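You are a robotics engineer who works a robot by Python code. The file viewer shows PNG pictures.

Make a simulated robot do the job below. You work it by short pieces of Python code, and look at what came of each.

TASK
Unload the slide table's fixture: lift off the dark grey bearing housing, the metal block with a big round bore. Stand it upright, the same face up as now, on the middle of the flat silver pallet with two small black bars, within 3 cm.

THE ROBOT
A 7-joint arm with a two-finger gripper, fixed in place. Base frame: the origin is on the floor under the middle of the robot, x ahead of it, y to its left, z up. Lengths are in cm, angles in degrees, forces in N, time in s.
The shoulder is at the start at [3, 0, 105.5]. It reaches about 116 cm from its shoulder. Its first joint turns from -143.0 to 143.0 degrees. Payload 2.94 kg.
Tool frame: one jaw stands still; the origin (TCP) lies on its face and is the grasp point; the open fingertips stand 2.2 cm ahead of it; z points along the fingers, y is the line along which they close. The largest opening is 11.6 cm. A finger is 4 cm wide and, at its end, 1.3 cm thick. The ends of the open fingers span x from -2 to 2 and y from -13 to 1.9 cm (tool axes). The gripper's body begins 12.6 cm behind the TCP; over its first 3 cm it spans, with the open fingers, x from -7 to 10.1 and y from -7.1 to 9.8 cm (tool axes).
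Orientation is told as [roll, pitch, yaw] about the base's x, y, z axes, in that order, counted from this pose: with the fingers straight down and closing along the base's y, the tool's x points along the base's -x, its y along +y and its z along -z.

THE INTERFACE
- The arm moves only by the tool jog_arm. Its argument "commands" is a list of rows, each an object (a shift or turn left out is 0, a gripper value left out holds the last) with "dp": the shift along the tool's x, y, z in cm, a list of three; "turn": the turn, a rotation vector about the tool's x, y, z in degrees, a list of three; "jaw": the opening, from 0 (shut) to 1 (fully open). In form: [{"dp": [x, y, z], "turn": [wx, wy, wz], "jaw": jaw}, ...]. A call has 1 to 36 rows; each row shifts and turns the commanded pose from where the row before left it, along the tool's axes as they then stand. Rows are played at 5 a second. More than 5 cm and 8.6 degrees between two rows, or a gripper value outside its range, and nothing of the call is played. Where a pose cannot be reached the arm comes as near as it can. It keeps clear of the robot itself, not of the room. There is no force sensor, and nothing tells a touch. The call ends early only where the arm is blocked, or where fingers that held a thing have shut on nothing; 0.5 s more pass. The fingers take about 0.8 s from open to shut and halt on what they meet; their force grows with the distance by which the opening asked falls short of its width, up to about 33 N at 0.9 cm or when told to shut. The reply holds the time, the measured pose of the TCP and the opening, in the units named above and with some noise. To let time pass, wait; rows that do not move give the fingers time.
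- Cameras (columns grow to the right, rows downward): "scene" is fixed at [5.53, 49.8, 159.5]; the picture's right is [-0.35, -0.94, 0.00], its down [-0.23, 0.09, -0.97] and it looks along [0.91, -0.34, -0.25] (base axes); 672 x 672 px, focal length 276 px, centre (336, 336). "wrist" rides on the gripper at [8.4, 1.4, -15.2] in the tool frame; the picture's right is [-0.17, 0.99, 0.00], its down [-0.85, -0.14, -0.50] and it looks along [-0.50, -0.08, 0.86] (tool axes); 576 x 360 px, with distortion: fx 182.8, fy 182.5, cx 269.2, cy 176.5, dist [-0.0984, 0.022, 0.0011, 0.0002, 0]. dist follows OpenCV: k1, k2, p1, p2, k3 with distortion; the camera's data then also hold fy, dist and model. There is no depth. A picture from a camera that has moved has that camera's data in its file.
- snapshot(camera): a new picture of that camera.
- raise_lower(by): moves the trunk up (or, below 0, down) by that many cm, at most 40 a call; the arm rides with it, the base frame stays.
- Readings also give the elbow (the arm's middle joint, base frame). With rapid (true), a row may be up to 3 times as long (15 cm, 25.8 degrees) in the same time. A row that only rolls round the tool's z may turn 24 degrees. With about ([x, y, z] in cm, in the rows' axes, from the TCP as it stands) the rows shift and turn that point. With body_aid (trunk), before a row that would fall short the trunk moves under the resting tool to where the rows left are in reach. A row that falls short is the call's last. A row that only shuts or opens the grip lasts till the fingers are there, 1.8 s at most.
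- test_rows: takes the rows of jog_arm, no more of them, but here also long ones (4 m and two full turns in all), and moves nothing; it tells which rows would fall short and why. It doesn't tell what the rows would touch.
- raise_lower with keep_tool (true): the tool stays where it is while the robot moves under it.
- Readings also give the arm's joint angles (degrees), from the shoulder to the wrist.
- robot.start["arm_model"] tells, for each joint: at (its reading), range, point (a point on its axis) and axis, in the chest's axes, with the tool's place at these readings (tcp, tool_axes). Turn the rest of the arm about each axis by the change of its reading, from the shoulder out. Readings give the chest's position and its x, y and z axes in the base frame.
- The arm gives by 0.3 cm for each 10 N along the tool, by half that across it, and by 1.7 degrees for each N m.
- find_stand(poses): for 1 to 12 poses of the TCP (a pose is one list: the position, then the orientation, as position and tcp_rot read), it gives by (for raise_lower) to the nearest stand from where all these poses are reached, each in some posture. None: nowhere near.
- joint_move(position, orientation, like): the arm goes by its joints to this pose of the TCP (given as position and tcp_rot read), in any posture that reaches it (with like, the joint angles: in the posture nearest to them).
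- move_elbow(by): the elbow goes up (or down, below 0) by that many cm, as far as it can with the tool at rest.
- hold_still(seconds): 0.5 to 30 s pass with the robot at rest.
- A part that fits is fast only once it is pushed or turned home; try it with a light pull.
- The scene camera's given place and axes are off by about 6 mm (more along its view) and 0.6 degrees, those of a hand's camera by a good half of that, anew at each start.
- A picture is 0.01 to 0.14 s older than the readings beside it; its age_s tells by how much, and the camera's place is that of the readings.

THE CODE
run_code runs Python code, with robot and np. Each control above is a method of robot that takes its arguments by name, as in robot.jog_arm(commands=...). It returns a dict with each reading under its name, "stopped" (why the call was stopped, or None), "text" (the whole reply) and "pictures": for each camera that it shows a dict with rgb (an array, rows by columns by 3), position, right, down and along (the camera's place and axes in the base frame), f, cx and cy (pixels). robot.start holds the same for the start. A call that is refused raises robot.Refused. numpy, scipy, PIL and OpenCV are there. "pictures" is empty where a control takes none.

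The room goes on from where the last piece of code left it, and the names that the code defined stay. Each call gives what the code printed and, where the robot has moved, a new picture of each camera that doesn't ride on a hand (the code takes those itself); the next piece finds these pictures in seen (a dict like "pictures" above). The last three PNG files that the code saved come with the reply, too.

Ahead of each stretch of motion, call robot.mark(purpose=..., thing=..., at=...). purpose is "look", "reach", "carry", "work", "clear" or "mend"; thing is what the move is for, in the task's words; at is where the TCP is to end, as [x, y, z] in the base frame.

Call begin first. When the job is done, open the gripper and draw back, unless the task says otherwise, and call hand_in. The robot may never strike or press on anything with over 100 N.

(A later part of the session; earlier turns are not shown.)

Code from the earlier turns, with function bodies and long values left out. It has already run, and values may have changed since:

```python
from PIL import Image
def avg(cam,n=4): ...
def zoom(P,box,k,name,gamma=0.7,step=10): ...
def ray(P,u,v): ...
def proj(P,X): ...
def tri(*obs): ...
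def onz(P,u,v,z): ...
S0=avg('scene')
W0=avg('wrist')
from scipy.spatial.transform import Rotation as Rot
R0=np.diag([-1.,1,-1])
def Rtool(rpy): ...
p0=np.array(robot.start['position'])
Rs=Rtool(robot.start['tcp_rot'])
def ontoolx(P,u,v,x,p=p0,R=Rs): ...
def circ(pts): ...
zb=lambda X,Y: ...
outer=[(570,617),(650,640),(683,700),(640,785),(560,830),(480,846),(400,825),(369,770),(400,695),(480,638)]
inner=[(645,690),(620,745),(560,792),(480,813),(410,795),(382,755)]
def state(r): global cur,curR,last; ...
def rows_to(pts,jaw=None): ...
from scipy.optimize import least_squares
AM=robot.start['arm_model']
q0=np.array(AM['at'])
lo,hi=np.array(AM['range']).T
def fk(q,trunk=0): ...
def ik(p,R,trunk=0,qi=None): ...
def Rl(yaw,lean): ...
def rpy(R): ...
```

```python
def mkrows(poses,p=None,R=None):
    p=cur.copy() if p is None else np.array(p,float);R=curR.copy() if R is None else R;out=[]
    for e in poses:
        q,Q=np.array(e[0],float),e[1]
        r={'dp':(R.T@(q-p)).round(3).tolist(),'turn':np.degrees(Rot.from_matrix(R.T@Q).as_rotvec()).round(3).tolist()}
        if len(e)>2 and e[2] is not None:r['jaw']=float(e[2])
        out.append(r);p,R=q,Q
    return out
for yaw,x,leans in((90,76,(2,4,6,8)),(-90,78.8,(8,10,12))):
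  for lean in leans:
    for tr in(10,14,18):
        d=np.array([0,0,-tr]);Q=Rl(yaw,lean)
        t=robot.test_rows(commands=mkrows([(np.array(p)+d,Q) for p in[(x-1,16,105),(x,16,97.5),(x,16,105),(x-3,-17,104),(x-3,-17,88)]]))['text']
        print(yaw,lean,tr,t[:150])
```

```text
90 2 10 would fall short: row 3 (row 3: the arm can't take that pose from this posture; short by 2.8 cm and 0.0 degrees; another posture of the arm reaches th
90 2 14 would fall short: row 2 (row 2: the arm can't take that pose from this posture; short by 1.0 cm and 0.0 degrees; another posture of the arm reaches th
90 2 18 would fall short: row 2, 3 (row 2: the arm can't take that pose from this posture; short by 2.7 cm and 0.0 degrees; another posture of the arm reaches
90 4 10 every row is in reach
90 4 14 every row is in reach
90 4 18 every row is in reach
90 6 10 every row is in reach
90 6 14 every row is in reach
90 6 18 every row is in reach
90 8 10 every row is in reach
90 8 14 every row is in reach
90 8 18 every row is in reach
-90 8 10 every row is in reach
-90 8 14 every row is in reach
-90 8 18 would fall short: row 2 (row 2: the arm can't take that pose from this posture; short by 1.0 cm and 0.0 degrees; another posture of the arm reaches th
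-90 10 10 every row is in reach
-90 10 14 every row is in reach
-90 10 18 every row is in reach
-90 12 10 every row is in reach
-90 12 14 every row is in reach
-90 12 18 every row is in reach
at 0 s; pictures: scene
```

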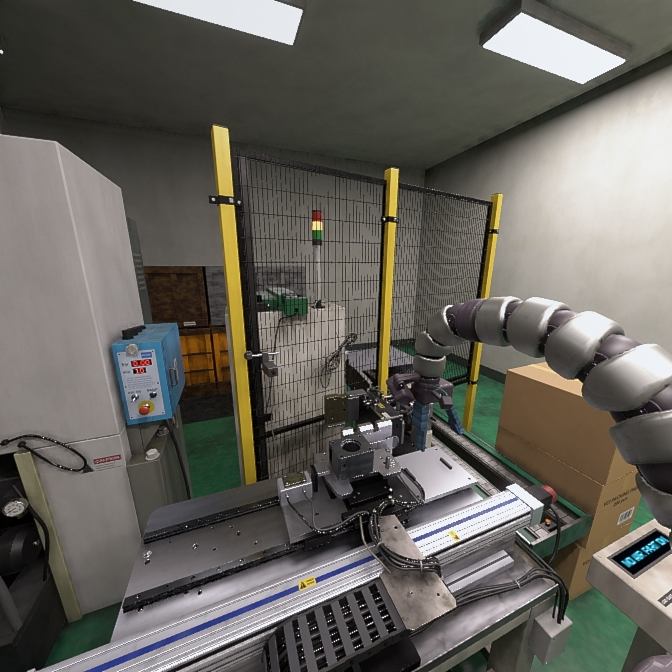

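```python
from scipy.spatial.transform import Slerp
def prof(n,ramp=2):
    w=np.minimum(1,np.minimum(np.arange(1,n+1),np.arange(n,0,-1))/(ramp+1));return np.cumsum(w)/w.sum()
def line(q,Q,n,jaw=None,ramp=2):
    sl=Slerp([0,1],Rot.from_matrix([curR,Q]));q=np.array(q,float)
    return mkrows([(cur+(q-cur)*s,sl(min(s,1)).as_matrix(),None if jaw is None else jaw[0]+(jaw[1]-jaw[0])*s) for s in prof(n,ramp)])
robot.mark(purpose='reach',thing='dark grey bearing housing',at=[75.3,16,106])
r=robot.raise_lower(by=12,keep_tool=True);state(r);print(r['text'])
rows=line((75.3,16,106),Rl(90,5),14,jaw=(1,.38))
t=robot.test_rows(commands=rows)['text'];print(t)
if 'every row' in t:
    r=robot.jog_arm(commands=rows);state(r);print(r['text'])
    W1=avg('wrist');S1=avg('scene');p1,R1=cur.copy(),curR.copy()
    zoom(W1,(0,0,576,360),2,'a.png',step=40)
    zoom(W1,(150,90,340,280),6,'b.png')
    zoom(S1,(300,370,420,500),8,'c.png')
```

```text
clock: 2.4
position: [60.15, 2.79, 112.31]
tcp_rot: [0.0, 0.3, 0.0]
finger_gap: 11.61
joint angles: [-6.5, 14.6, 3.2, 18.6, -5.3, 20.7, 4.5]
elbow: [41.59, 1.75, 156.36]
trunk travel left (down, up): [-35.3, 13.7]
chest position: [0.34, 0.01, 125.86]
chest axes: [[1.0, 0.0, -0.002], [0.0, 1.0, -0.0001], [0.002, 0.0001, 1.0]]
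every row is in reach
clock: 6.2
position: [75.36, 16.13, 106.16]
tcp_rot: [-5.4, 0.1, 90.0]
finger_gap: 4.54
joint angles: [-10.5, 26.1, -1.8, 3.4, -0.6, 27.6, -76.0]
elbow: [50.34, 10.6, 142.6]
joints allow a turn about the tool's z of: [250.0, -100.0]
trunk travel left (down, up): [-35.3, 13.7]
chest position: [0.38, 0.23, 125.76]
chest axes: [[1.0, 0.0, -0.0024], [0.0, 1.0, -0.0006], [0.0024, 0.0006, 1.0]]
at 6 s; pictures: scene, a.png, b.png, c.png
```

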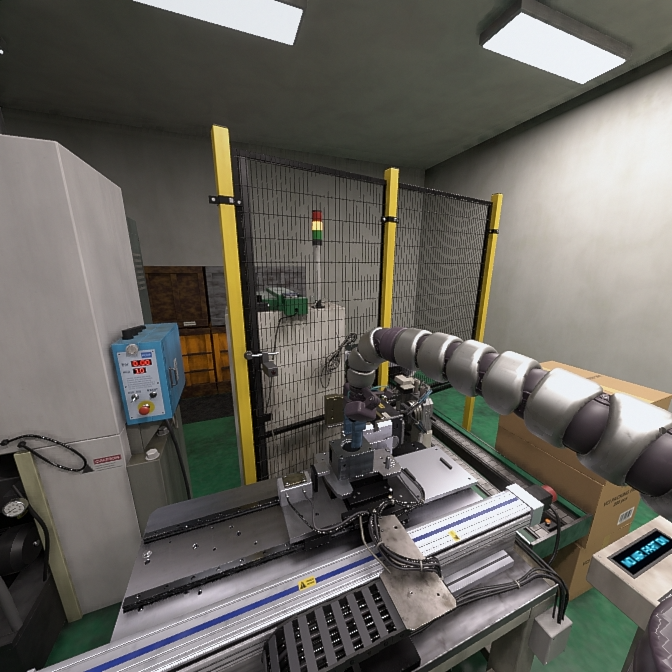

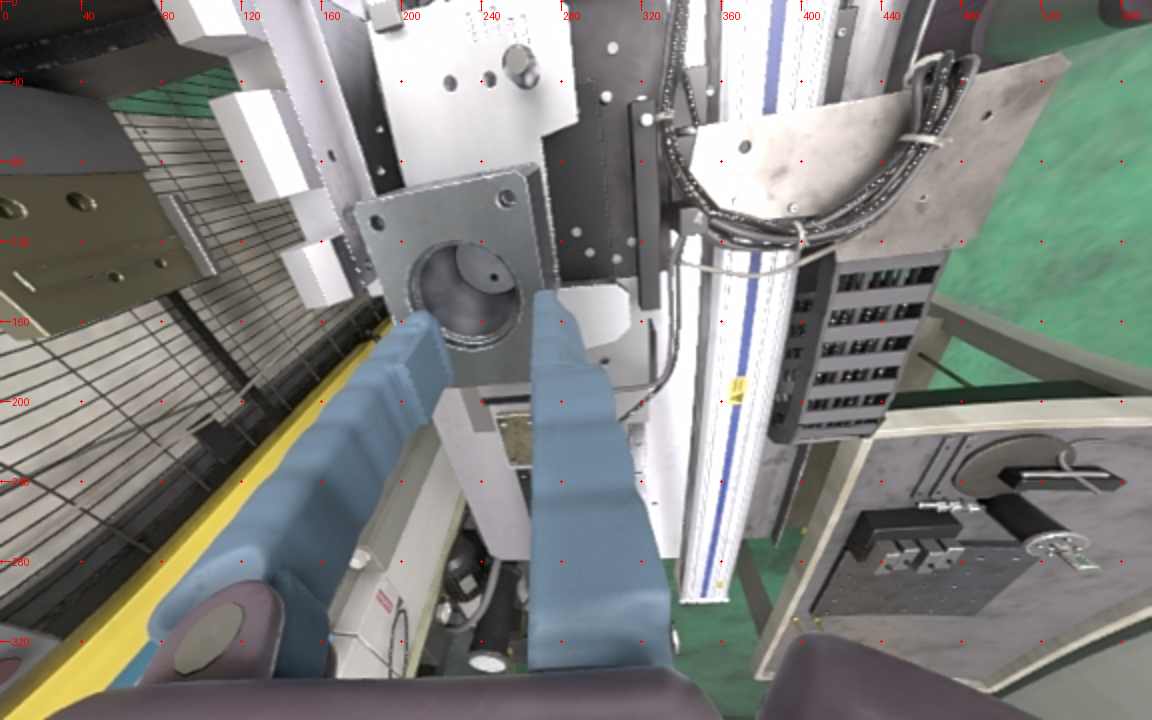

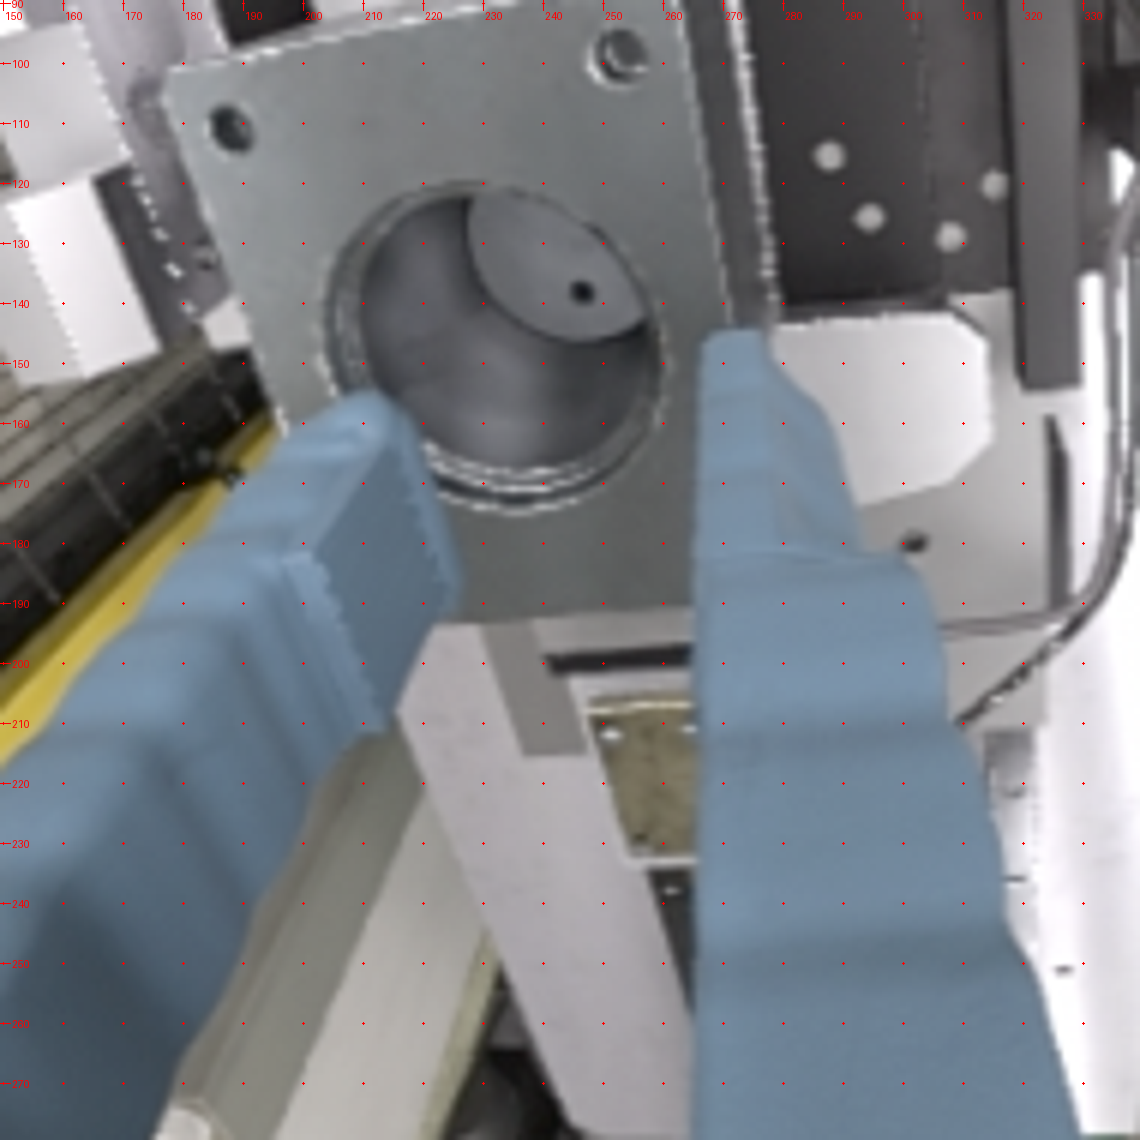

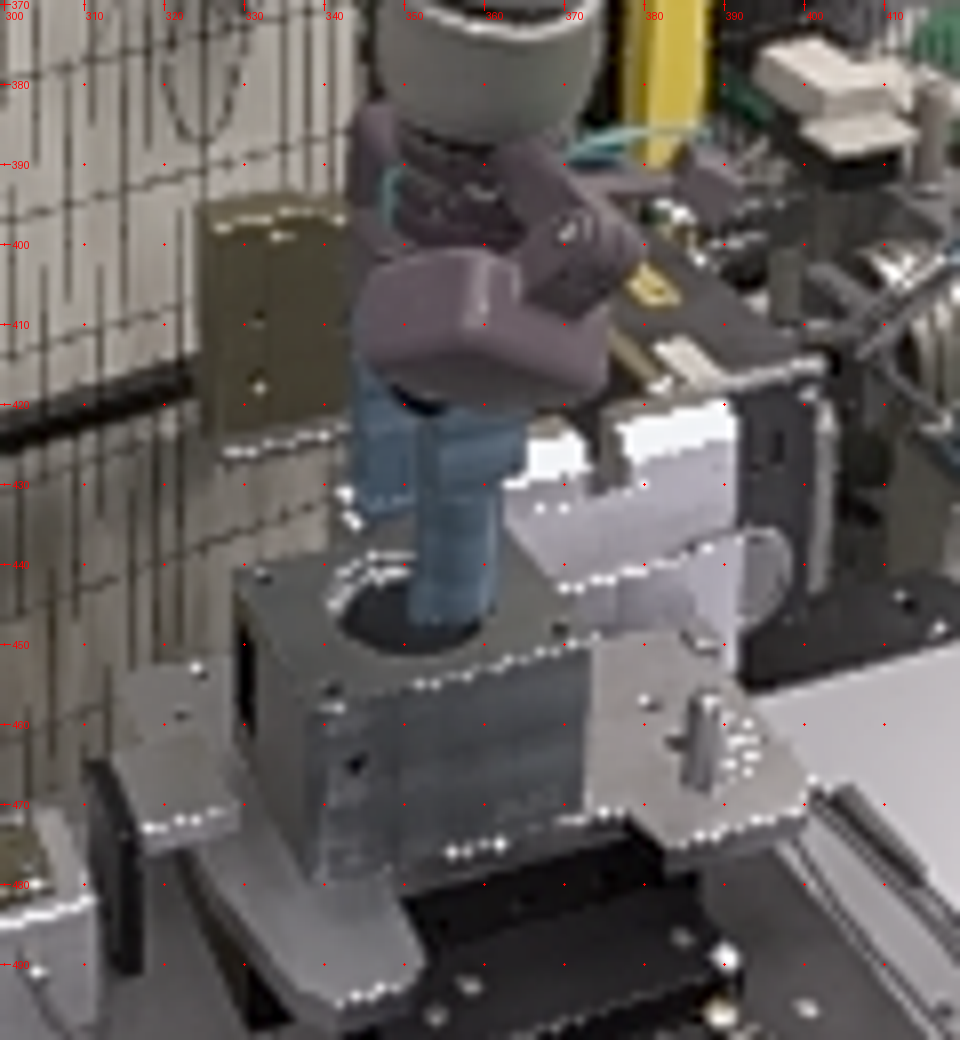

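```python
z1=lambda X,Y:(150+X/6-.5,90+Y/6-.5)
for n,u,x in [('tip',(372,390),2),('pad tip',(392,425),2),('pad root',(312,555),2),('pad tip far',(460,590),-2),('pad root far',(385,730),-2),('outer',(290,432),2),('outer',(200,535),2),('outer',(0,755),2),('pad root base',(275,560),2)]:
    print(n,ontoolx(W1,*z1(*u),x,p1,R1))
views={'S':(S0,None),'W0':(W0,Rs),'W1':(W1,R1)}
obs={'hNL':{'S':(341.1,455.8),'W0':(376.2,203.0)},'hNR':{'S':(369.5,448.1),'W0':(321.6,210.7),'W1':z1(619,57)},'hFL':{'S':(332.5,441.5),'W0':(371.2,231.3)},'hFR':{'S':(359.2,435.5),'W0':(321.9,237.9),'W1':z1(231,129)},
's1':{'S':(358.3,492.7),'W0':(337.2,156.8),'W1':z1(870,217)},'s2':{'W0':(341.3,143.8),'W1':z1(950,236)},'s3':{'W0':(329.2,161.8),'W1':z1(829,156)},
'ph':{'W0':(386.5,145.4),'W1':z1(914,543),'S':(316.6,513.6)},
'ball':{'W0':(294.4,144.5),'S':(389.5,496.3),'W1':(323,59.5)},
'tanhole':{'W0':(303.7,102.9),'S':(395.3,526.8),'W1':(372,72.8)},
'pNR':{'S':(468.8,478.1),'W0':(163.4,162.8)},'pFR':{'S':(435.7,449),'W0':(188.3,212.8)},'pNL':{'S':(417.5,495.7),'W0':(245.3,148.6)},
'pcNR':{'S':(478,480.3),'W0':(155,156.7)},'pcFR':{'S':(436.5,444.8),'W0':(186,218.3)},'barR':{'S':(445.5,462.6),'W0':(185.2,189.6)},
'bNL':{'S':(338.3,480),'W0':(362.5,175.5)},'bNR':{'S':(372.6,471.7),'W0':(309,182)},'tNL':{'S':(338.3,458.7),'W0':(383,198)},'tNR':{'S':(374,449.2),'W0':(315.5,207),'W1':(262.5,83.5)}}
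planes=[['hNL','hNR','hFL','hFR','tNL','tNR'],['pNR','pFR','pNL','pcNR','pcFR'],['bNL','bNR'],['s1','s2','s3']]
def corr(P,Rt,c):
    Q=dict(P);e=c[:6] if Rt is None else c[6:12];B=np.eye(3) if Rt is None else Rt
    M=Rot.from_rotvec(B@np.radians(e[3:])).as_matrix();Q['position']=P['position']+B@e[:3]
    for k in('right','down','along'):Q[k]=M@P[k]
    return Q
def ba():
    names=list(obs);X0=np.array([tri(*[(views[v][0],*uv) for v,uv in obs[n].items()])[0] for n in names])
    def f(x):
        V={k:corr(*views[k],x) for k in views};X=dict(zip(names,x[12:].reshape(-1,3)))
        r=list(x[:6]/.6)+list(x[6:9]/.25)+list(x[9:12]/.35)
        for n in names:
            for v,uv in obs[n].items(): r+=list((proj(V[v],X[n])-uv)/.6)
        for pl in planes:
            z=np.array([X[n][2] for n in pl]);r+=list((z-z.mean())/.08)
        return np.array(r)
    s=least_squares(f,np.r_[np.zeros(12),X0.ravel()],loss='soft_l1');x=s.x
    V={k:corr(*views[k],x) for k in views};X=dict(zip(names,x[12:].reshape(-1,3)))
    print(x[:12].round(2))
    for n in names:print(n,X[n].round(2),{v:(proj(V[v],X[n])-uv).round(1).tolist() for v,uv in obs[n].items()})
    return x[:12],V,X
cal,V,X=ba()
zt=X['hNR'][2]
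out1=[(470,181),(380,213),(327,300),(332,385),(440,497),(520,513),(610,480),(664,380),(645,290),(590,220)]
inn1=[(470,197),(400,225),(362,300),(372,380),(440,455),(520,474),(600,445),(647,360)]
for Wv in(W1,V['W1']):
    print(circ([onz(Wv,*z1(*p),zt) for p in out1]),circ([onz(Wv,*z1(*p),zt-.5) for p in inn1]))
    print([onz(Wv,*z1(*p),zt) for p in[(682,30),(730,310),(165,72),(285,430),(440,622),(690,606),(500,8)]])
print(circ([onz(V['W0'],*zb(*p),zt) for p in outer]))
```

```text
tip [ 2.   -5.68  2.35]
pad tip [ 2.   -4.84  0.63]
pad root [ 2.   -4.89 -3.25]
pad tip far [-2.   -5.15  1.89]
pad root far [-2.   -5.59 -1.96]
outer [ 2.   -6.74  1.05]
outer [ 2.   -6.93 -2.19]
outer [ 2.   -7.38 -6.63]
pad root base [ 2.   -5.41 -3.23]
[-0.15 -0.16  0.81 -0.06 -0.32 -0.48 -0.39 -0.04  0.08  0.07 -0.18  0.05]
hNL [ 76.4   20.57 101.33] {'S': [-0.2, -0.4], 'W0': [-0.1, -0.3]}
hNR [ 76.46  10.24 101.32] {'S': [-0.1, -0.2], 'W0': [0.2, 0.1], 'W1': [0.1, -0.1]}
hFL [ 84.17  20.63 101.34] {'S': [-0.2, 0.0], 'W0': [-0.1, -0.1]}
hFR [ 83.93  10.23 101.33] {'S': [0.5, -0.0], 'W0': [0.3, -0.6], 'W1': [-0.2, 0.0]}
s1 [72.53 17.3  88.  ] {'S': [-3.7, 3.0], 'W0': [-0.1, 0.4], 'W1': [0.1, -0.3]}
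s2 [70.12 18.29 87.95] {'W0': [0.0, 3.4], 'W1': [0.6, 0.0]}
s3 [73.53 15.4  87.97] {'W0': [-0.0, 0.2], 'W1': [0.1, 0.0]}
ph [72.16 30.29 86.2 ] {'W0': [-0.2, -0.0], 'W1': [-0.1, 0.3], 'S': [0.2, 0.1]}
ball [67.28  7.49 89.09] {'W0': [0.4, -0.1], 'S': [-0.0, 0.0], 'W1': [-0.1, -0.2]}
tanhole [59.12 10.48 86.89] {'W0': [-0.3, -0.0], 'S': [-0.0, -0.1], 'W1': [0.0, 0.2]}
pNR [ 68.19 -27.49  84.19] {'S': [0.4, -0.2], 'W0': [0.3, -0.0]}
pFR [ 86.19 -27.59  84.19] {'S': [0.3, -0.2], 'W0': [0.2, -0.0]}
pNL [68.24 -4.53 84.2 ] {'S': [0.2, 0.1], 'W0': [0.1, 0.1]}
pcNR [ 66.05 -29.21  84.2 ] {'S': [-0.6, 0.3], 'W0': [-0.4, 0.1]}
pcFR [ 88.31 -29.48  84.2 ] {'S': [-0.4, 0.1], 'W0': [-0.2, -0.0]}
barR [ 77.04 -24.38  85.07] {'S': [0.1, -0.0], 'W0': [0.0, 0.0]}
bNL [75.7  21.66 92.72] {'S': [0.2, 0.3], 'W0': [0.1, 0.3]}
bNR [75.24  9.45 92.72] {'S': [-0.2, -0.2], 'W0': [-0.1, -0.2]}
tNL [ 75.47  21.79 101.31] {'S': [0.1, -0.6], 'W0': [0.1, -0.1]}
tNR [ 75.21   8.99 101.34] {'S': [0.5, -0.0], 'W0': [-0.5, -0.3], 'W1': [-0.1, 0.3]}
(array([80.13, 14.99]), np.float64(3.51), array([ 0.04, -0.03, -0.06,  0.01,  0.04,  0.03, -0.04, -0.04, -0.02,
        0.07])) (array([80.06, 14.87]), np.float64(2.98), array([ 0.02,  0.02, -0.06, -0.01,  0.07,  0.  , -0.05,  0.02]))
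[array([ 75.26,   9.55, 101.32]), array([ 75.26,  14.61, 101.32]), array([ 84.77,   8.58, 101.32]), array([ 85.07,  15.93, 101.32]), array([ 83.14,  21.16, 101.32]), array([ 77.24,  21.28, 101.32]), array([ 78.28,   8.68, 101.32])]
(array([80.19, 15.42]), np.float64(3.5), array([ 0.04, -0.03, -0.07,  0.01,  0.05,  0.04, -0.05, -0.04, -0.01,
        0.07])) (array([80.12, 15.31]), np.float64(2.98), array([ 0.02,  0.01, -0.06, -0.  ,  0.07, -0.  , -0.06,  0.02]))
[array([ 75.32,   9.99, 101.32]), array([ 75.33,  15.04, 101.32]), array([ 84.8 ,   9.02, 101.32]), array([ 85.12,  16.35, 101.32]), array([ 83.2 ,  21.59, 101.32]), array([ 77.31,  21.71, 101.32]), array([ 78.33,   9.13, 101.32])]
(array([80.28, 15.43]), np.float64(3.45), array([ 0.02,  0.05,  0.05, -0.01, -0.12, -0.  ,  0.1 ,  0.05, -0.06,
       -0.07]))
at 6 s; pictures: none, as the robot has not moved
```

```python
obs['s1']={'S':(354,496.5),'W0':(337.2,156.8),'W1':z1(870,217)}
obs['s3']['S']=(358.3,492.7)
del obs['s2'];planes[-1]=['s1','s3']
fixed=[('W1',p1+R1@[2,.55,2.2],(271.5,144.0),.8),('S',p0+Rs@[2,.55,2.2],(422.7,451.3),1.0),('S',p1+R1@[0,1.1,2.2],(356,447.2),1.0)]
def ba(fixed=fixed,verbose=True):
    names=list(obs);X0=np.array([tri(*[(views[v][0],*uv) for v,uv in obs[n].items()])[0] for n in names])
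    def f(x):
        V={k:corr(*views[k],x) for k in views};X=dict(zip(names,x[12:].reshape(-1,3)))
        r=list(x[:6]/.6)+list(x[6:9]/.25)+list(x[9:12]/.35)
        for n in names:
            for v,uv in obs[n].items(): r+=list((proj(V[v],X[n])-uv)/.6)
        for v,P,uv,s in fixed:r+=list((proj(V[v],P)-uv)/s)
        for pl in planes:
            z=np.array([X[n][2] for n in pl]);r+=list((z-z.mean())/.08)
        return np.array(r)
    s=least_squares(f,np.r_[np.zeros(12),X0.ravel()],loss='soft_l1');x=s.x
    V={k:corr(*views[k],x) for k in views};X=dict(zip(names,x[12:].reshape(-1,3)))
    print(x[:12].round(2),[(proj(V[v],P)-uv).round(1) for v,P,uv,s in fixed])
    for n in names:print(n,X[n].round(2),{v:(proj(V[v],X[n])-uv).round(1).tolist() for v,uv in obs[n].items()})
    return x[:12],V,X
print([(proj(V[v],P)-uv).round(1) for v,P,uv,s in fixed])
cal2,V2,X2=ba()
zt=X2['hNR'][2];Wv=V2['W1']
print(circ([onz(Wv,*z1(*p),zt) for p in out1]),[onz(Wv,*z1(*p),zt) for p in[(682,30),(730,310),(165,72),(285,430),(440,622),(690,606),(500,8)]])
print(R1.T@(W1['position']-p1),Rs.T@(W0['position']-p0))
print([ (robot.snapshot(camera='wrist').get('position')) for i in range(3)])
```

```text
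[array([-1. , -2.7]), array([0.7, 2.8]), array([0.1, 1.7])]
[-0.49  0.11  0.49 -0.04 -0.34 -0.59 -0.31 -0.08  0.56  0.13 -0.12  0.16] [array([-0.1, -0.2]), array([0.4, 0.8]), array([0.1, 0. ])]
hNL [ 76.5   20.57 100.61] {'S': [-0.3, -0.3], 'W0': [-0.2, -0.3]}
hNR [ 76.61  10.17 100.59] {'S': [-0.3, -0.2], 'W0': [0.1, 0.3], 'W1': [0.2, -0.1]}
hFL [ 84.32  20.6  100.62] {'S': [-0.3, 0.1], 'W0': [-0.2, -0.0]}
hFR [ 84.18  10.14 100.61] {'S': [0.3, -0.1], 'W0': [0.2, -0.3], 'W1': [-0.1, -0.0]}
s1 [72.69 17.42 86.86] {'S': [-0.0, 0.1], 'W0': [0.1, 0.1], 'W1': [0.0, -0.1]}
s3 [73.69 15.42 86.86] {'W0': [-0.1, -0.0], 'W1': [0.1, -0.0], 'S': [-0.1, -0.1]}
ph [72.29 30.36 85.38] {'W0': [-0.2, 0.2], 'W1': [0.1, 0.2], 'S': [0.0, 0.1]}
ball [67.33  7.39 88.25] {'W0': [0.3, 0.1], 'S': [-0.1, 0.1], 'W1': [0.0, -0.2]}
tanhole [59.09 10.42 86.06] {'W0': [-0.3, 0.1], 'S': [-0.1, 0.0], 'W1': [0.1, 0.2]}
pNR [ 68.14 -27.85  83.39] {'S': [0.4, -0.3], 'W0': [0.3, -0.0]}
pFR [ 86.27 -27.98  83.39] {'S': [0.3, -0.2], 'W0': [0.2, -0.0]}
pNL [68.23 -4.71 83.39] {'S': [0.2, 0.1], 'W0': [0.1, 0.2]}
pcNR [ 65.98 -29.58  83.39] {'S': [-0.5, 0.3], 'W0': [-0.3, 0.1]}
pcFR [ 88.4  -29.89  83.39] {'S': [-0.3, 0.1], 'W0': [-0.2, -0.0]}
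barR [ 77.08 -24.75  84.24] {'S': [0.1, -0.0], 'W0': [0.1, 0.0]}
bNL [75.76 21.64 92.  ] {'S': [0.2, 0.4], 'W0': [0.1, 0.3]}
bNR [75.28  9.36 92.  ] {'S': [-0.2, -0.2], 'W0': [-0.1, -0.2]}
tNL [ 75.57  21.8  100.59] {'S': [0.0, -0.4], 'W0': [0.0, -0.2]}
tNR [ 75.35   8.9  100.61] {'S': [0.4, -0.0], 'W0': [-0.6, -0.1], 'W1': [-0.0, 0.3]}
(array([80.41, 15.4 ]), np.float64(3.55), array([ 0.04, -0.03, -0.07,  0.01,  0.05,  0.04, -0.05, -0.05, -0.02,
        0.07])) [array([ 75.47,   9.92, 100.59]), array([ 75.48,  15.03, 100.59]), array([ 85.08,   8.92, 100.59]), array([ 85.41,  16.34, 100.59]), array([ 83.47,  21.64, 100.59]), array([ 77.51,  21.78, 100.59]), array([ 78.51,   9.03, 100.59])]
[  8.41588789   1.45212003 -15.02868851] [  8.32335658   1.42       -15.2710391 ]
[None, None, None]
at 6 s; pictures: none, as the robot has not moved
```

```python
robot.mark(purpose='reach',thing='dark grey bearing housing',at=[75.05,15.35,98.0])
Q=Rl(90,5)
rows=mkrows([((75.0,15.7,105.3),Q),((74.7,15.35,104.0),Q),((74.7,15.35,102.4),Q),((74.7,15.35,100.8),Q),((74.8,15.35,99.4),Q),((74.95,15.35,98.5),Q),((75.05,15.35,98.0),Q)])
t=robot.test_rows(commands=rows)['text'];print(t)
if 'every row' in t:
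    r=robot.jog_arm(commands=rows);state(r);print(r['text'])
    W2=avg('wrist');S2=avg('scene');p2,R2=cur.copy(),curR.copy()
    zoom(W2,(100,70,360,290),5,'b.png')
    zoom(S2,(300,390,420,500),8,'c.png')
```

```text
every row is in reach
clock: 8.1
position: [74.96, 15.2, 98.13]
tcp_rot: [-4.7, -0.1, 89.9]
finger_gap: 4.54
joint angles: [-9.2, 27.9, -2.2, 4.4, -0.5, 24.6, -76.2]
elbow: [51.65, 10.27, 137.05]
joints allow a turn about the tool's z of: [250.0, -100.0]
trunk travel left (down, up): [-35.3, 13.7]
chest position: [0.4, 0.23, 125.76]
chest axes: [[1.0, 0.0, -0.0026], [0.0, 1.0, -0.0006], [0.0026, 0.0006, 1.0]]
at 8 s; pictures: scene, b.png, c.png
```

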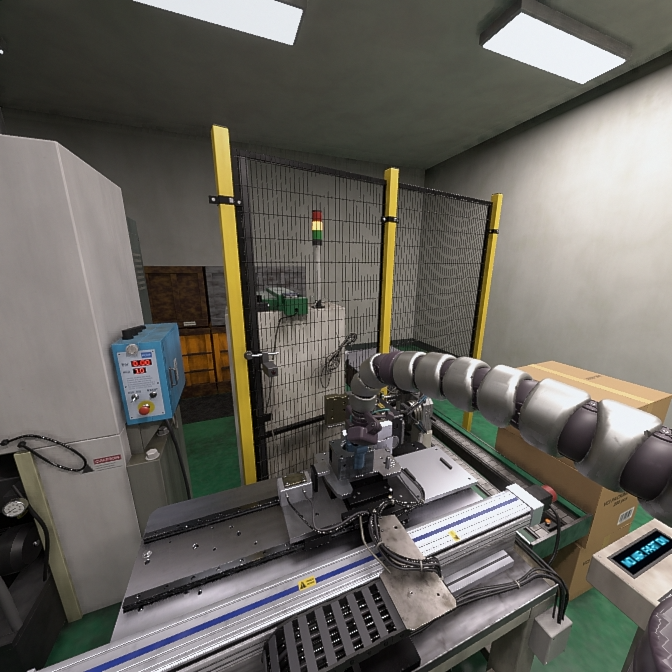

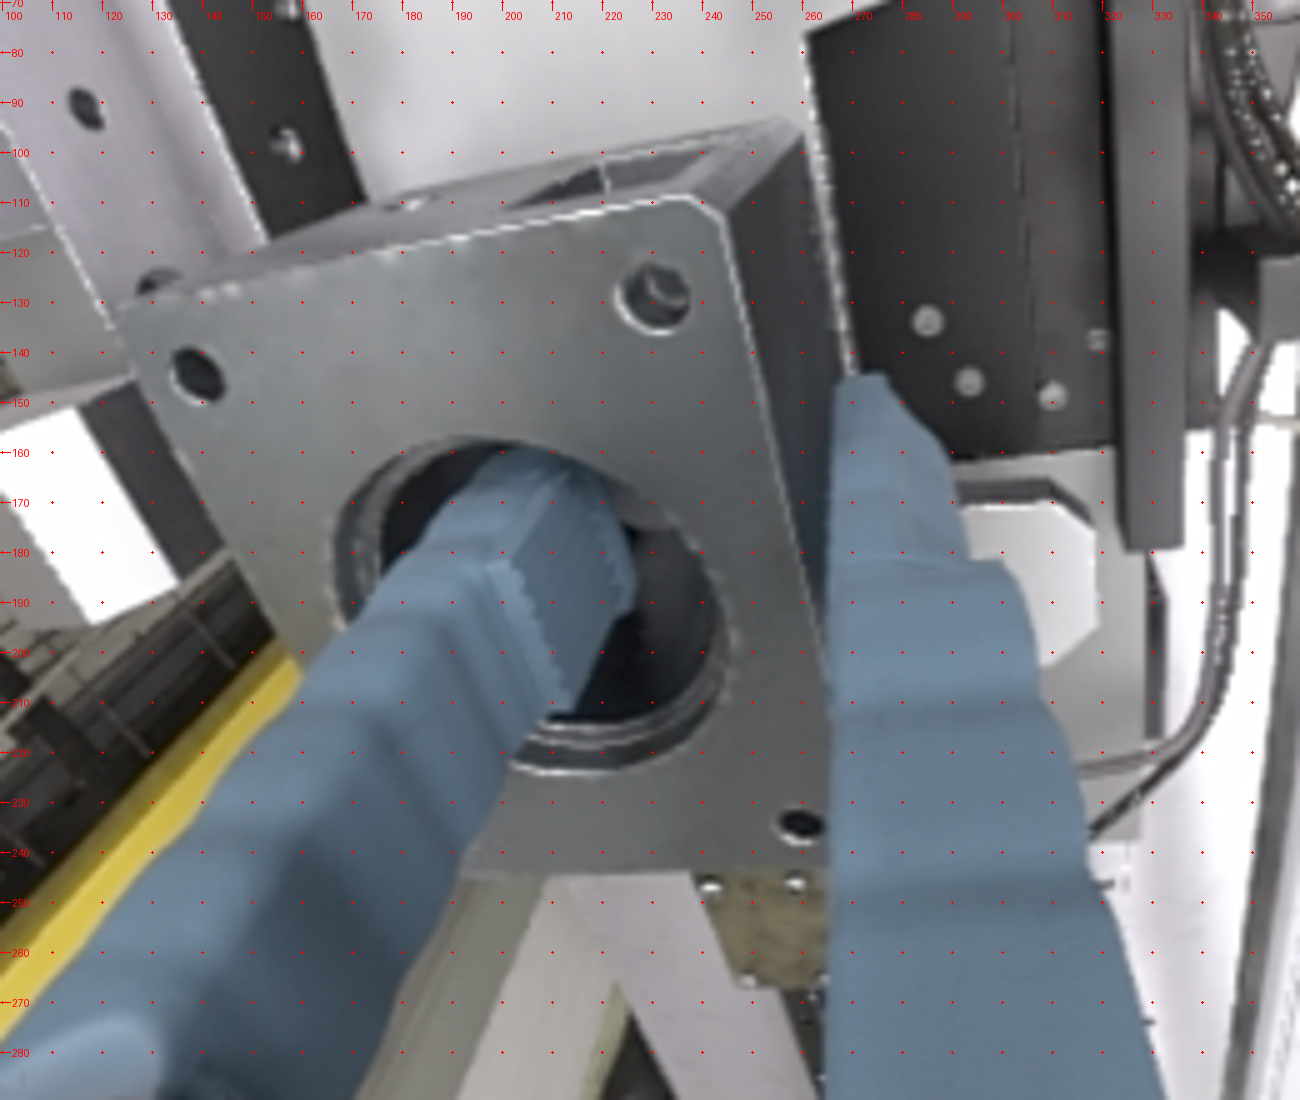

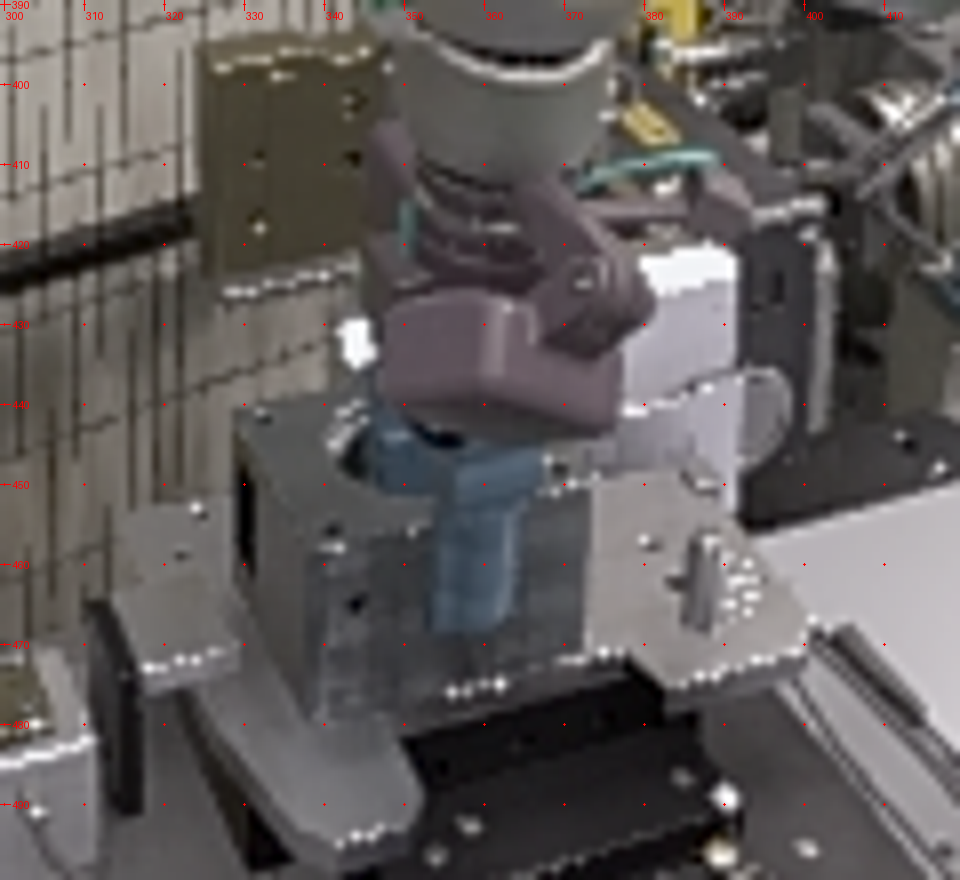

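```python
z2=lambda X,Y:(100+X/5-.5,70+Y/5-.5)
views['W2']=(W2,R2)
obs['hNR']['W2']=z2(654,298);obs['hFR']['W2']=z2(197,375);obs['hNL']['W2']=z2(801,826);obs['s3']['W2']=z2(927,321);obs['s1']['W2']=z2(969,381)
cal2,V2,X2=ba()
zt=X2['hNR'][2];Wv=V2['W2']
print(circ([onz(Wv,*z2(*p),zt) for p in[(480,436),(385,465),(334,545),(345,615),(520,765),(600,773),(690,742),(738,650),(700,545),(600,460)]]),[onz(Wv,*z2(*p),zt) for p in[(724,220),(820,630)]])
```

```text
[-0.51  0.25  0.7  -0.05 -0.25 -0.65 -0.31 -0.15  0.46  0.06  0.02  0.23] [array([ 0.6, -0.1]), array([0.2, 0.8]), array([ 0., -0.])]
hNL [ 76.54  20.6  100.57] {'S': [-0.5, -0.4], 'W0': [0.0, -0.3], 'W2': [-0.0, -0.2]}
hNR [ 76.56  10.14 100.53] {'S': [-0.2, -0.1], 'W0': [0.2, -0.1], 'W1': [1.3, -0.2], 'W2': [-0.5, 0.1]}
hFL [ 84.39  20.59 100.56] {'S': [-0.3, 0.1], 'W0': [-0.2, -0.1]}
hFR [ 84.26  10.08 100.52] {'S': [0.2, -0.1], 'W0': [0.2, -0.3], 'W1': [0.3, -0.2], 'W2': [-0.3, 0.2]}
s1 [72.61 17.38 86.83] {'S': [0.1, 0.1], 'W0': [-0.1, -0.0], 'W1': [0.6, -0.1], 'W2': [-0.5, 0.2]}
s3 [73.61 15.37 86.83] {'W0': [-0.2, -0.2], 'W1': [0.7, -0.1], 'S': [0.0, -0.1], 'W2': [-0.5, 0.2]}
ph [72.32 30.39 85.29] {'W0': [-0.3, 0.2], 'W1': [0.2, 0.2], 'S': [-0.1, 0.1]}
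ball [67.31  7.33 88.16] {'W0': [0.2, 0.1], 'S': [-0.1, 0.1], 'W1': [0.0, -0.1]}
tanhole [59.03 10.39 85.99] {'W0': [-0.4, 0.2], 'S': [-0.0, 0.1], 'W1': [0.1, 0.3]}
pNR [ 68.01 -27.91  83.37] {'S': [0.4, -0.3], 'W0': [0.3, -0.0]}
pFR [ 86.13 -28.03  83.37] {'S': [0.3, -0.2], 'W0': [0.2, -0.0]}
pNL [68.13 -4.75 83.37] {'S': [0.3, 0.1], 'W0': [0.2, 0.1]}
pcNR [ 65.85 -29.65  83.37] {'S': [-0.5, 0.3], 'W0': [-0.3, 0.1]}
pcFR [ 88.25 -29.94  83.37] {'S': [-0.3, 0.1], 'W0': [-0.2, -0.0]}
barR [ 76.94 -24.8   84.23] {'S': [0.1, -0.0], 'W0': [0.1, 0.0]}
bNL [75.76 21.64 91.95] {'S': [0.2, 0.3], 'W0': [0.1, 0.3]}
bNR [75.27  9.33 91.95] {'S': [-0.2, -0.2], 'W0': [-0.1, -0.2]}
tNL [ 75.62  21.8  100.54] {'S': [-0.1, -0.5], 'W0': [-0.0, -0.2]}
tNR [ 75.4    8.86 100.55] {'S': [0.3, -0.1], 'W0': [-0.6, -0.0], 'W1': [0.0, 0.3]}
(array([80.25, 15.34]), np.float64(3.6), array([-0.02, -0.01,  0.03, -0.01,  0.01, -0.01, -0.  ,  0.  , -0.02,
        0.04])) [array([ 75.31,   9.27, 100.53]), array([ 75.29,  15.99, 100.53])]
at 8 s; pictures: none, as the robot has not moved
```

```python
print('pin top',tri((V2['S'],387.5,457),(V2['W1'],258,29)))
robot.mark(purpose='reach',thing='dark grey bearing housing',at=[75.1,15.3,98.1])
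rows=mkrows([(cur+[.15,.1,0],curR,.28)])+[{'jaw':0.0}]
r=robot.jog_arm(commands=rows);state(r);print(r['text'])
W3=avg('wrist');p3,R3=cur.copy(),curR.copy()
zoom(W3,(100,70,360,290),5,'a.png')
if 1.8<r['finger_gap']<3.4:
    robot.mark(purpose='carry',thing='dark grey bearing housing',at=(cur+[0,0,4]).round(1).tolist())
    rows=line(cur+[0,0,4],curR,5)
    t=robot.test_rows(commands=rows)['text'];print(t)
    if 'every row' in t:
        r=robot.jog_arm(commands=rows);state(r);print(r['text'])
        W4=avg('wrist');S4=avg('scene');p4,R4=cur.copy(),curR.copy()
        zoom(W4,(100,70,360,290),5,'b.png')
        zoom(S4,(300,390,420,500),8,'c.png')
```

```text
pin top (array([75.52,  3.32, 95.83]), [0.08, 0.08])
clock: 8.7
position: [75.13, 15.41, 98.2]
tcp_rot: [-4.1, -0.1, 90.0]
finger_gap: 2.23
joint angles: [-9.2, 28.5, -2.2, 3.4, -0.6, 25.7, -76.2]
elbow: [51.69, 10.3, 136.5]
joints allow a turn about the tool's z of: [250.0, -100.0]
trunk travel left (down, up): [-35.3, 13.7]
chest position: [0.46, 0.16, 125.96]
chest axes: [[1.0, 0.0, -0.0032], [0.0, 1.0, -0.0008], [0.0032, 0.0008, 1.0]]
every row is in reach
clock: 10.2
position: [74.74, 15.43, 102.0]
tcp_rot: [-3.2, 0.0, 90.0]
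finger_gap: 2.4
joint angles: [-8.7, 27.4, -2.5, 3.1, 0.0, 27.4, -76.3]
elbow: [51.44, 10.07, 139.22]
joints allow a turn about the tool's z of: [250.0, -100.0]
trunk travel left (down, up): [-35.3, 13.7]
chest position: [0.35, 0.12, 125.8]
chest axes: [[1.0, 0.0, -0.0039], [0.0, 1.0, -0.001], [0.0039, 0.001, 1.0]]
at 10 s; pictures: scene, a.png, b.png, c.png
```

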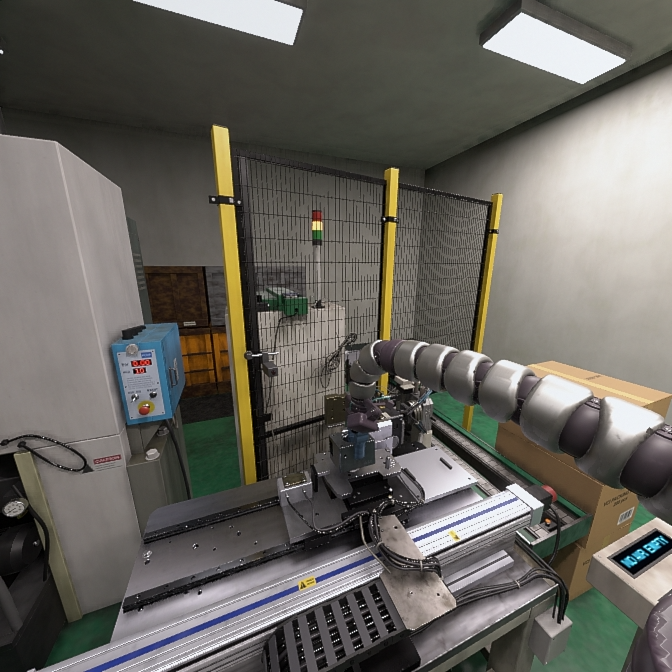

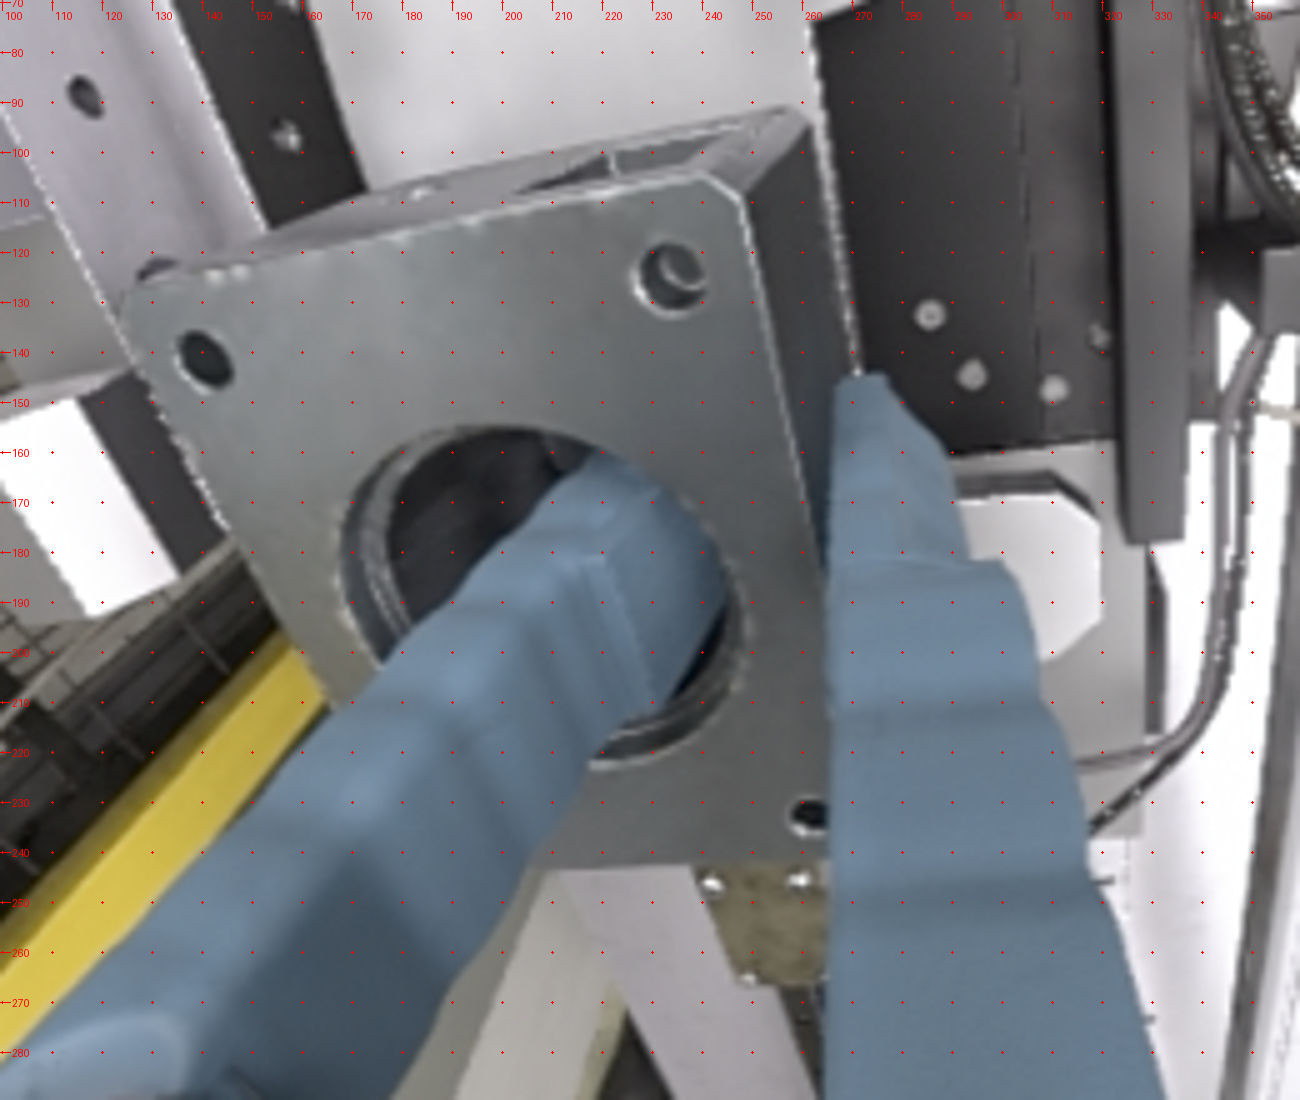

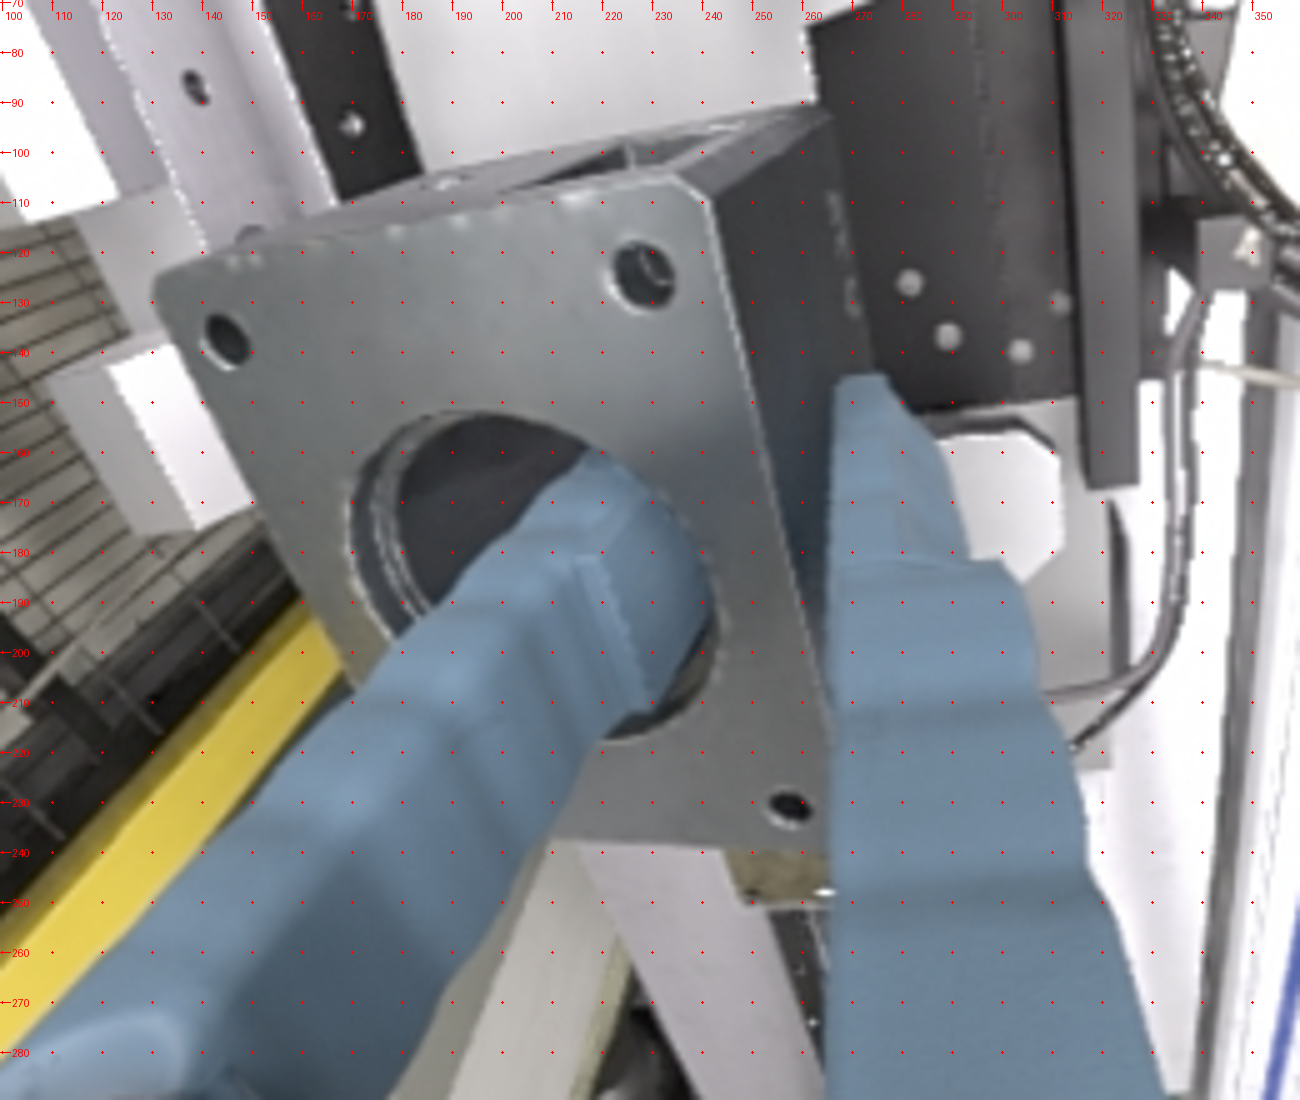

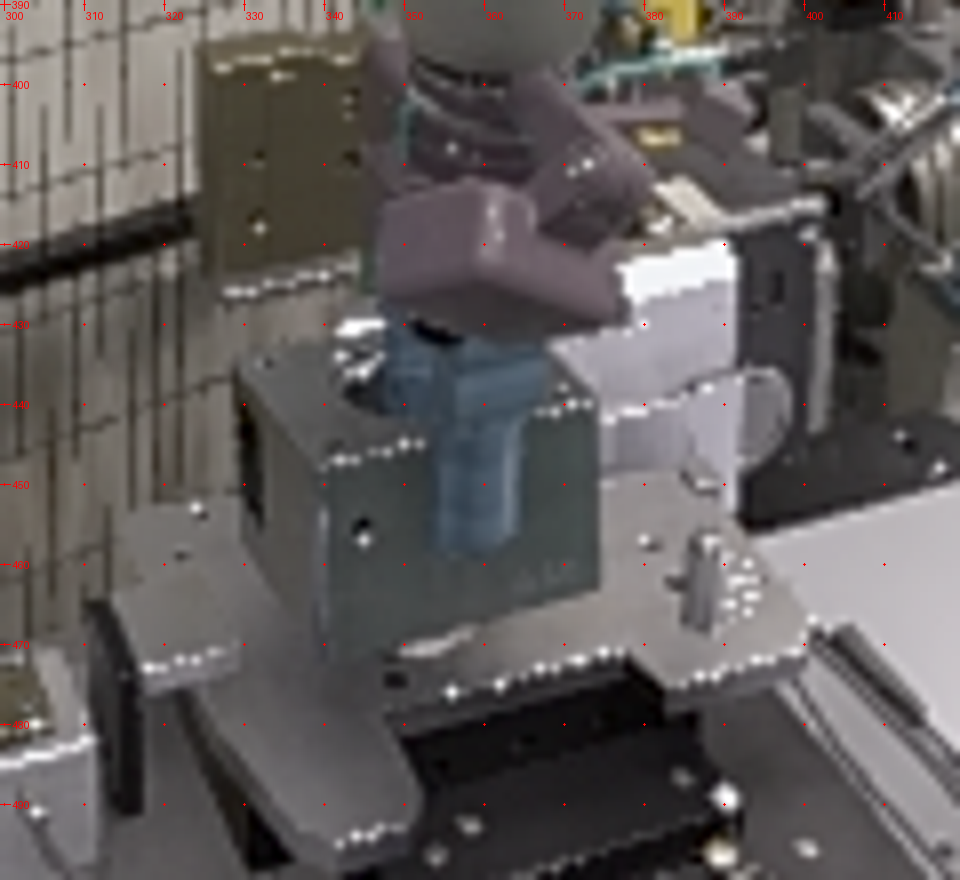

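```python
Hh={'NR':(-3.85,-5.24,0),'FR':(3.85,-5.24,0),'NL':(-3.85,5.24,0),'FL':(3.85,5.24,0),'bNR':(-4.95,-6.0,-8.6)}
def fitH(Wc,pts,rim,guess,edge=()):
    def f(x):
        R=Rot.from_rotvec(np.radians(x[3:])).as_matrix();t=x[:3];r=[]
        for k,uv in pts.items():r+=list((proj(Wc,t+R@Hh[k])-uv)*(.4 if k[0]=='b' else 1))
        def hit(uv):
            o,d=ray(Wc,*uv);o=R.T@(o-t);d=R.T@d;return o-d*o[2]/d[2]
        for uv in rim:r.append((np.linalg.norm(hit(uv))-3.6)*6)
        for uv in edge:r.append((hit(uv)[0]+5.0)*6)
        return r
    s=least_squares(f,np.r_[guess,0,0,0]);return s.x.round(2),s.fun.round(1)
f2=fitH(corr(W2,R2,cal2),{'NR':z2(654,298),'FR':z2(197,375),'NL':z2(801,826),'bNR':z2(802,135)},[z2(*p) for p in[(480,436),(385,465),(334,545),(345,615),(520,765),(600,773),(690,742),(738,650),(700,545),(600,460)]],[80.3,15.4,100.5]);print(f2)
f3=fitH(corr(W3,R3,cal2),{'NR':z2(670,280),'FR':z2(205,359),'NL':z2(812,815),'bNR':z2(810,125)},[z2(*p) for p in[(490,425),(395,455),(340,560),(370,655),(610,765),(700,735),(750,630),(600,445)]],[80.3,15.4,100.5]);print(f3)
f4=fitH(corr(W4,R4,cal2),{'NR':z2(642,276),'FR':z2(226,340),'NL':z2(790,809),'bNR':z2(830,118)},[z2(*p) for p in[(470,411),(390,435),(348,520),(380,625),(620,742),(690,715),(722,635),(590,445)]],[80.3,15.4,104.5]);print(f4)
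Wn=avg('wrist');print(np.abs(Wn['rgb'][100:240,130:260].astype(int)-W4['rgb'][100:240,130:260]).mean())
a=zoom(S0,(595,515,672,590),7,'a.png',step=100);b=zoom(S4,(595,515,672,590),7,'a.png',step=100)
Image.fromarray(np.hstack([np.array(a),np.array(b)])).save('a.png')
zoom(Wn,(0,0,576,360),2,'b.png',step=40)
```

```text
(array([ 80.32,  15.33, 100.56,  -0.41,   0.65,  -0.16]), array([ 0.3, -0.2,  0.3,  0.1,  0.5, -0.3,  0.4,  0.1,  0. , -0.3, -0.3,
       -0.5, -0. , -0. ,  0.2,  0.5,  0.5,  0.7]))
(array([ 80.36,  15.39, 100.54,  -0.36,   0.57,  -0.26]), array([ 0.3, -0. , -0. ,  0.4,  0.2,  0.1,  0.2,  0.2, -0.3, -0.6, -0.3,
        0.3,  0. ,  0.4,  0.6,  0.2]))
(array([ 8.0560e+01,  1.5200e+01,  1.0382e+02, -1.0000e-02,  7.9000e+00,
       -1.9000e-01]), array([-0. ,  0.2, -0.1,  0.2,  0.3,  0. ,  0.4,  0.4, -0.3, -0.3, -0.3,
        0.1, -0. ,  0.4,  0.1, -0.3]))
1.4624725274725274
at 10 s; pictures: a.png, b.png
```

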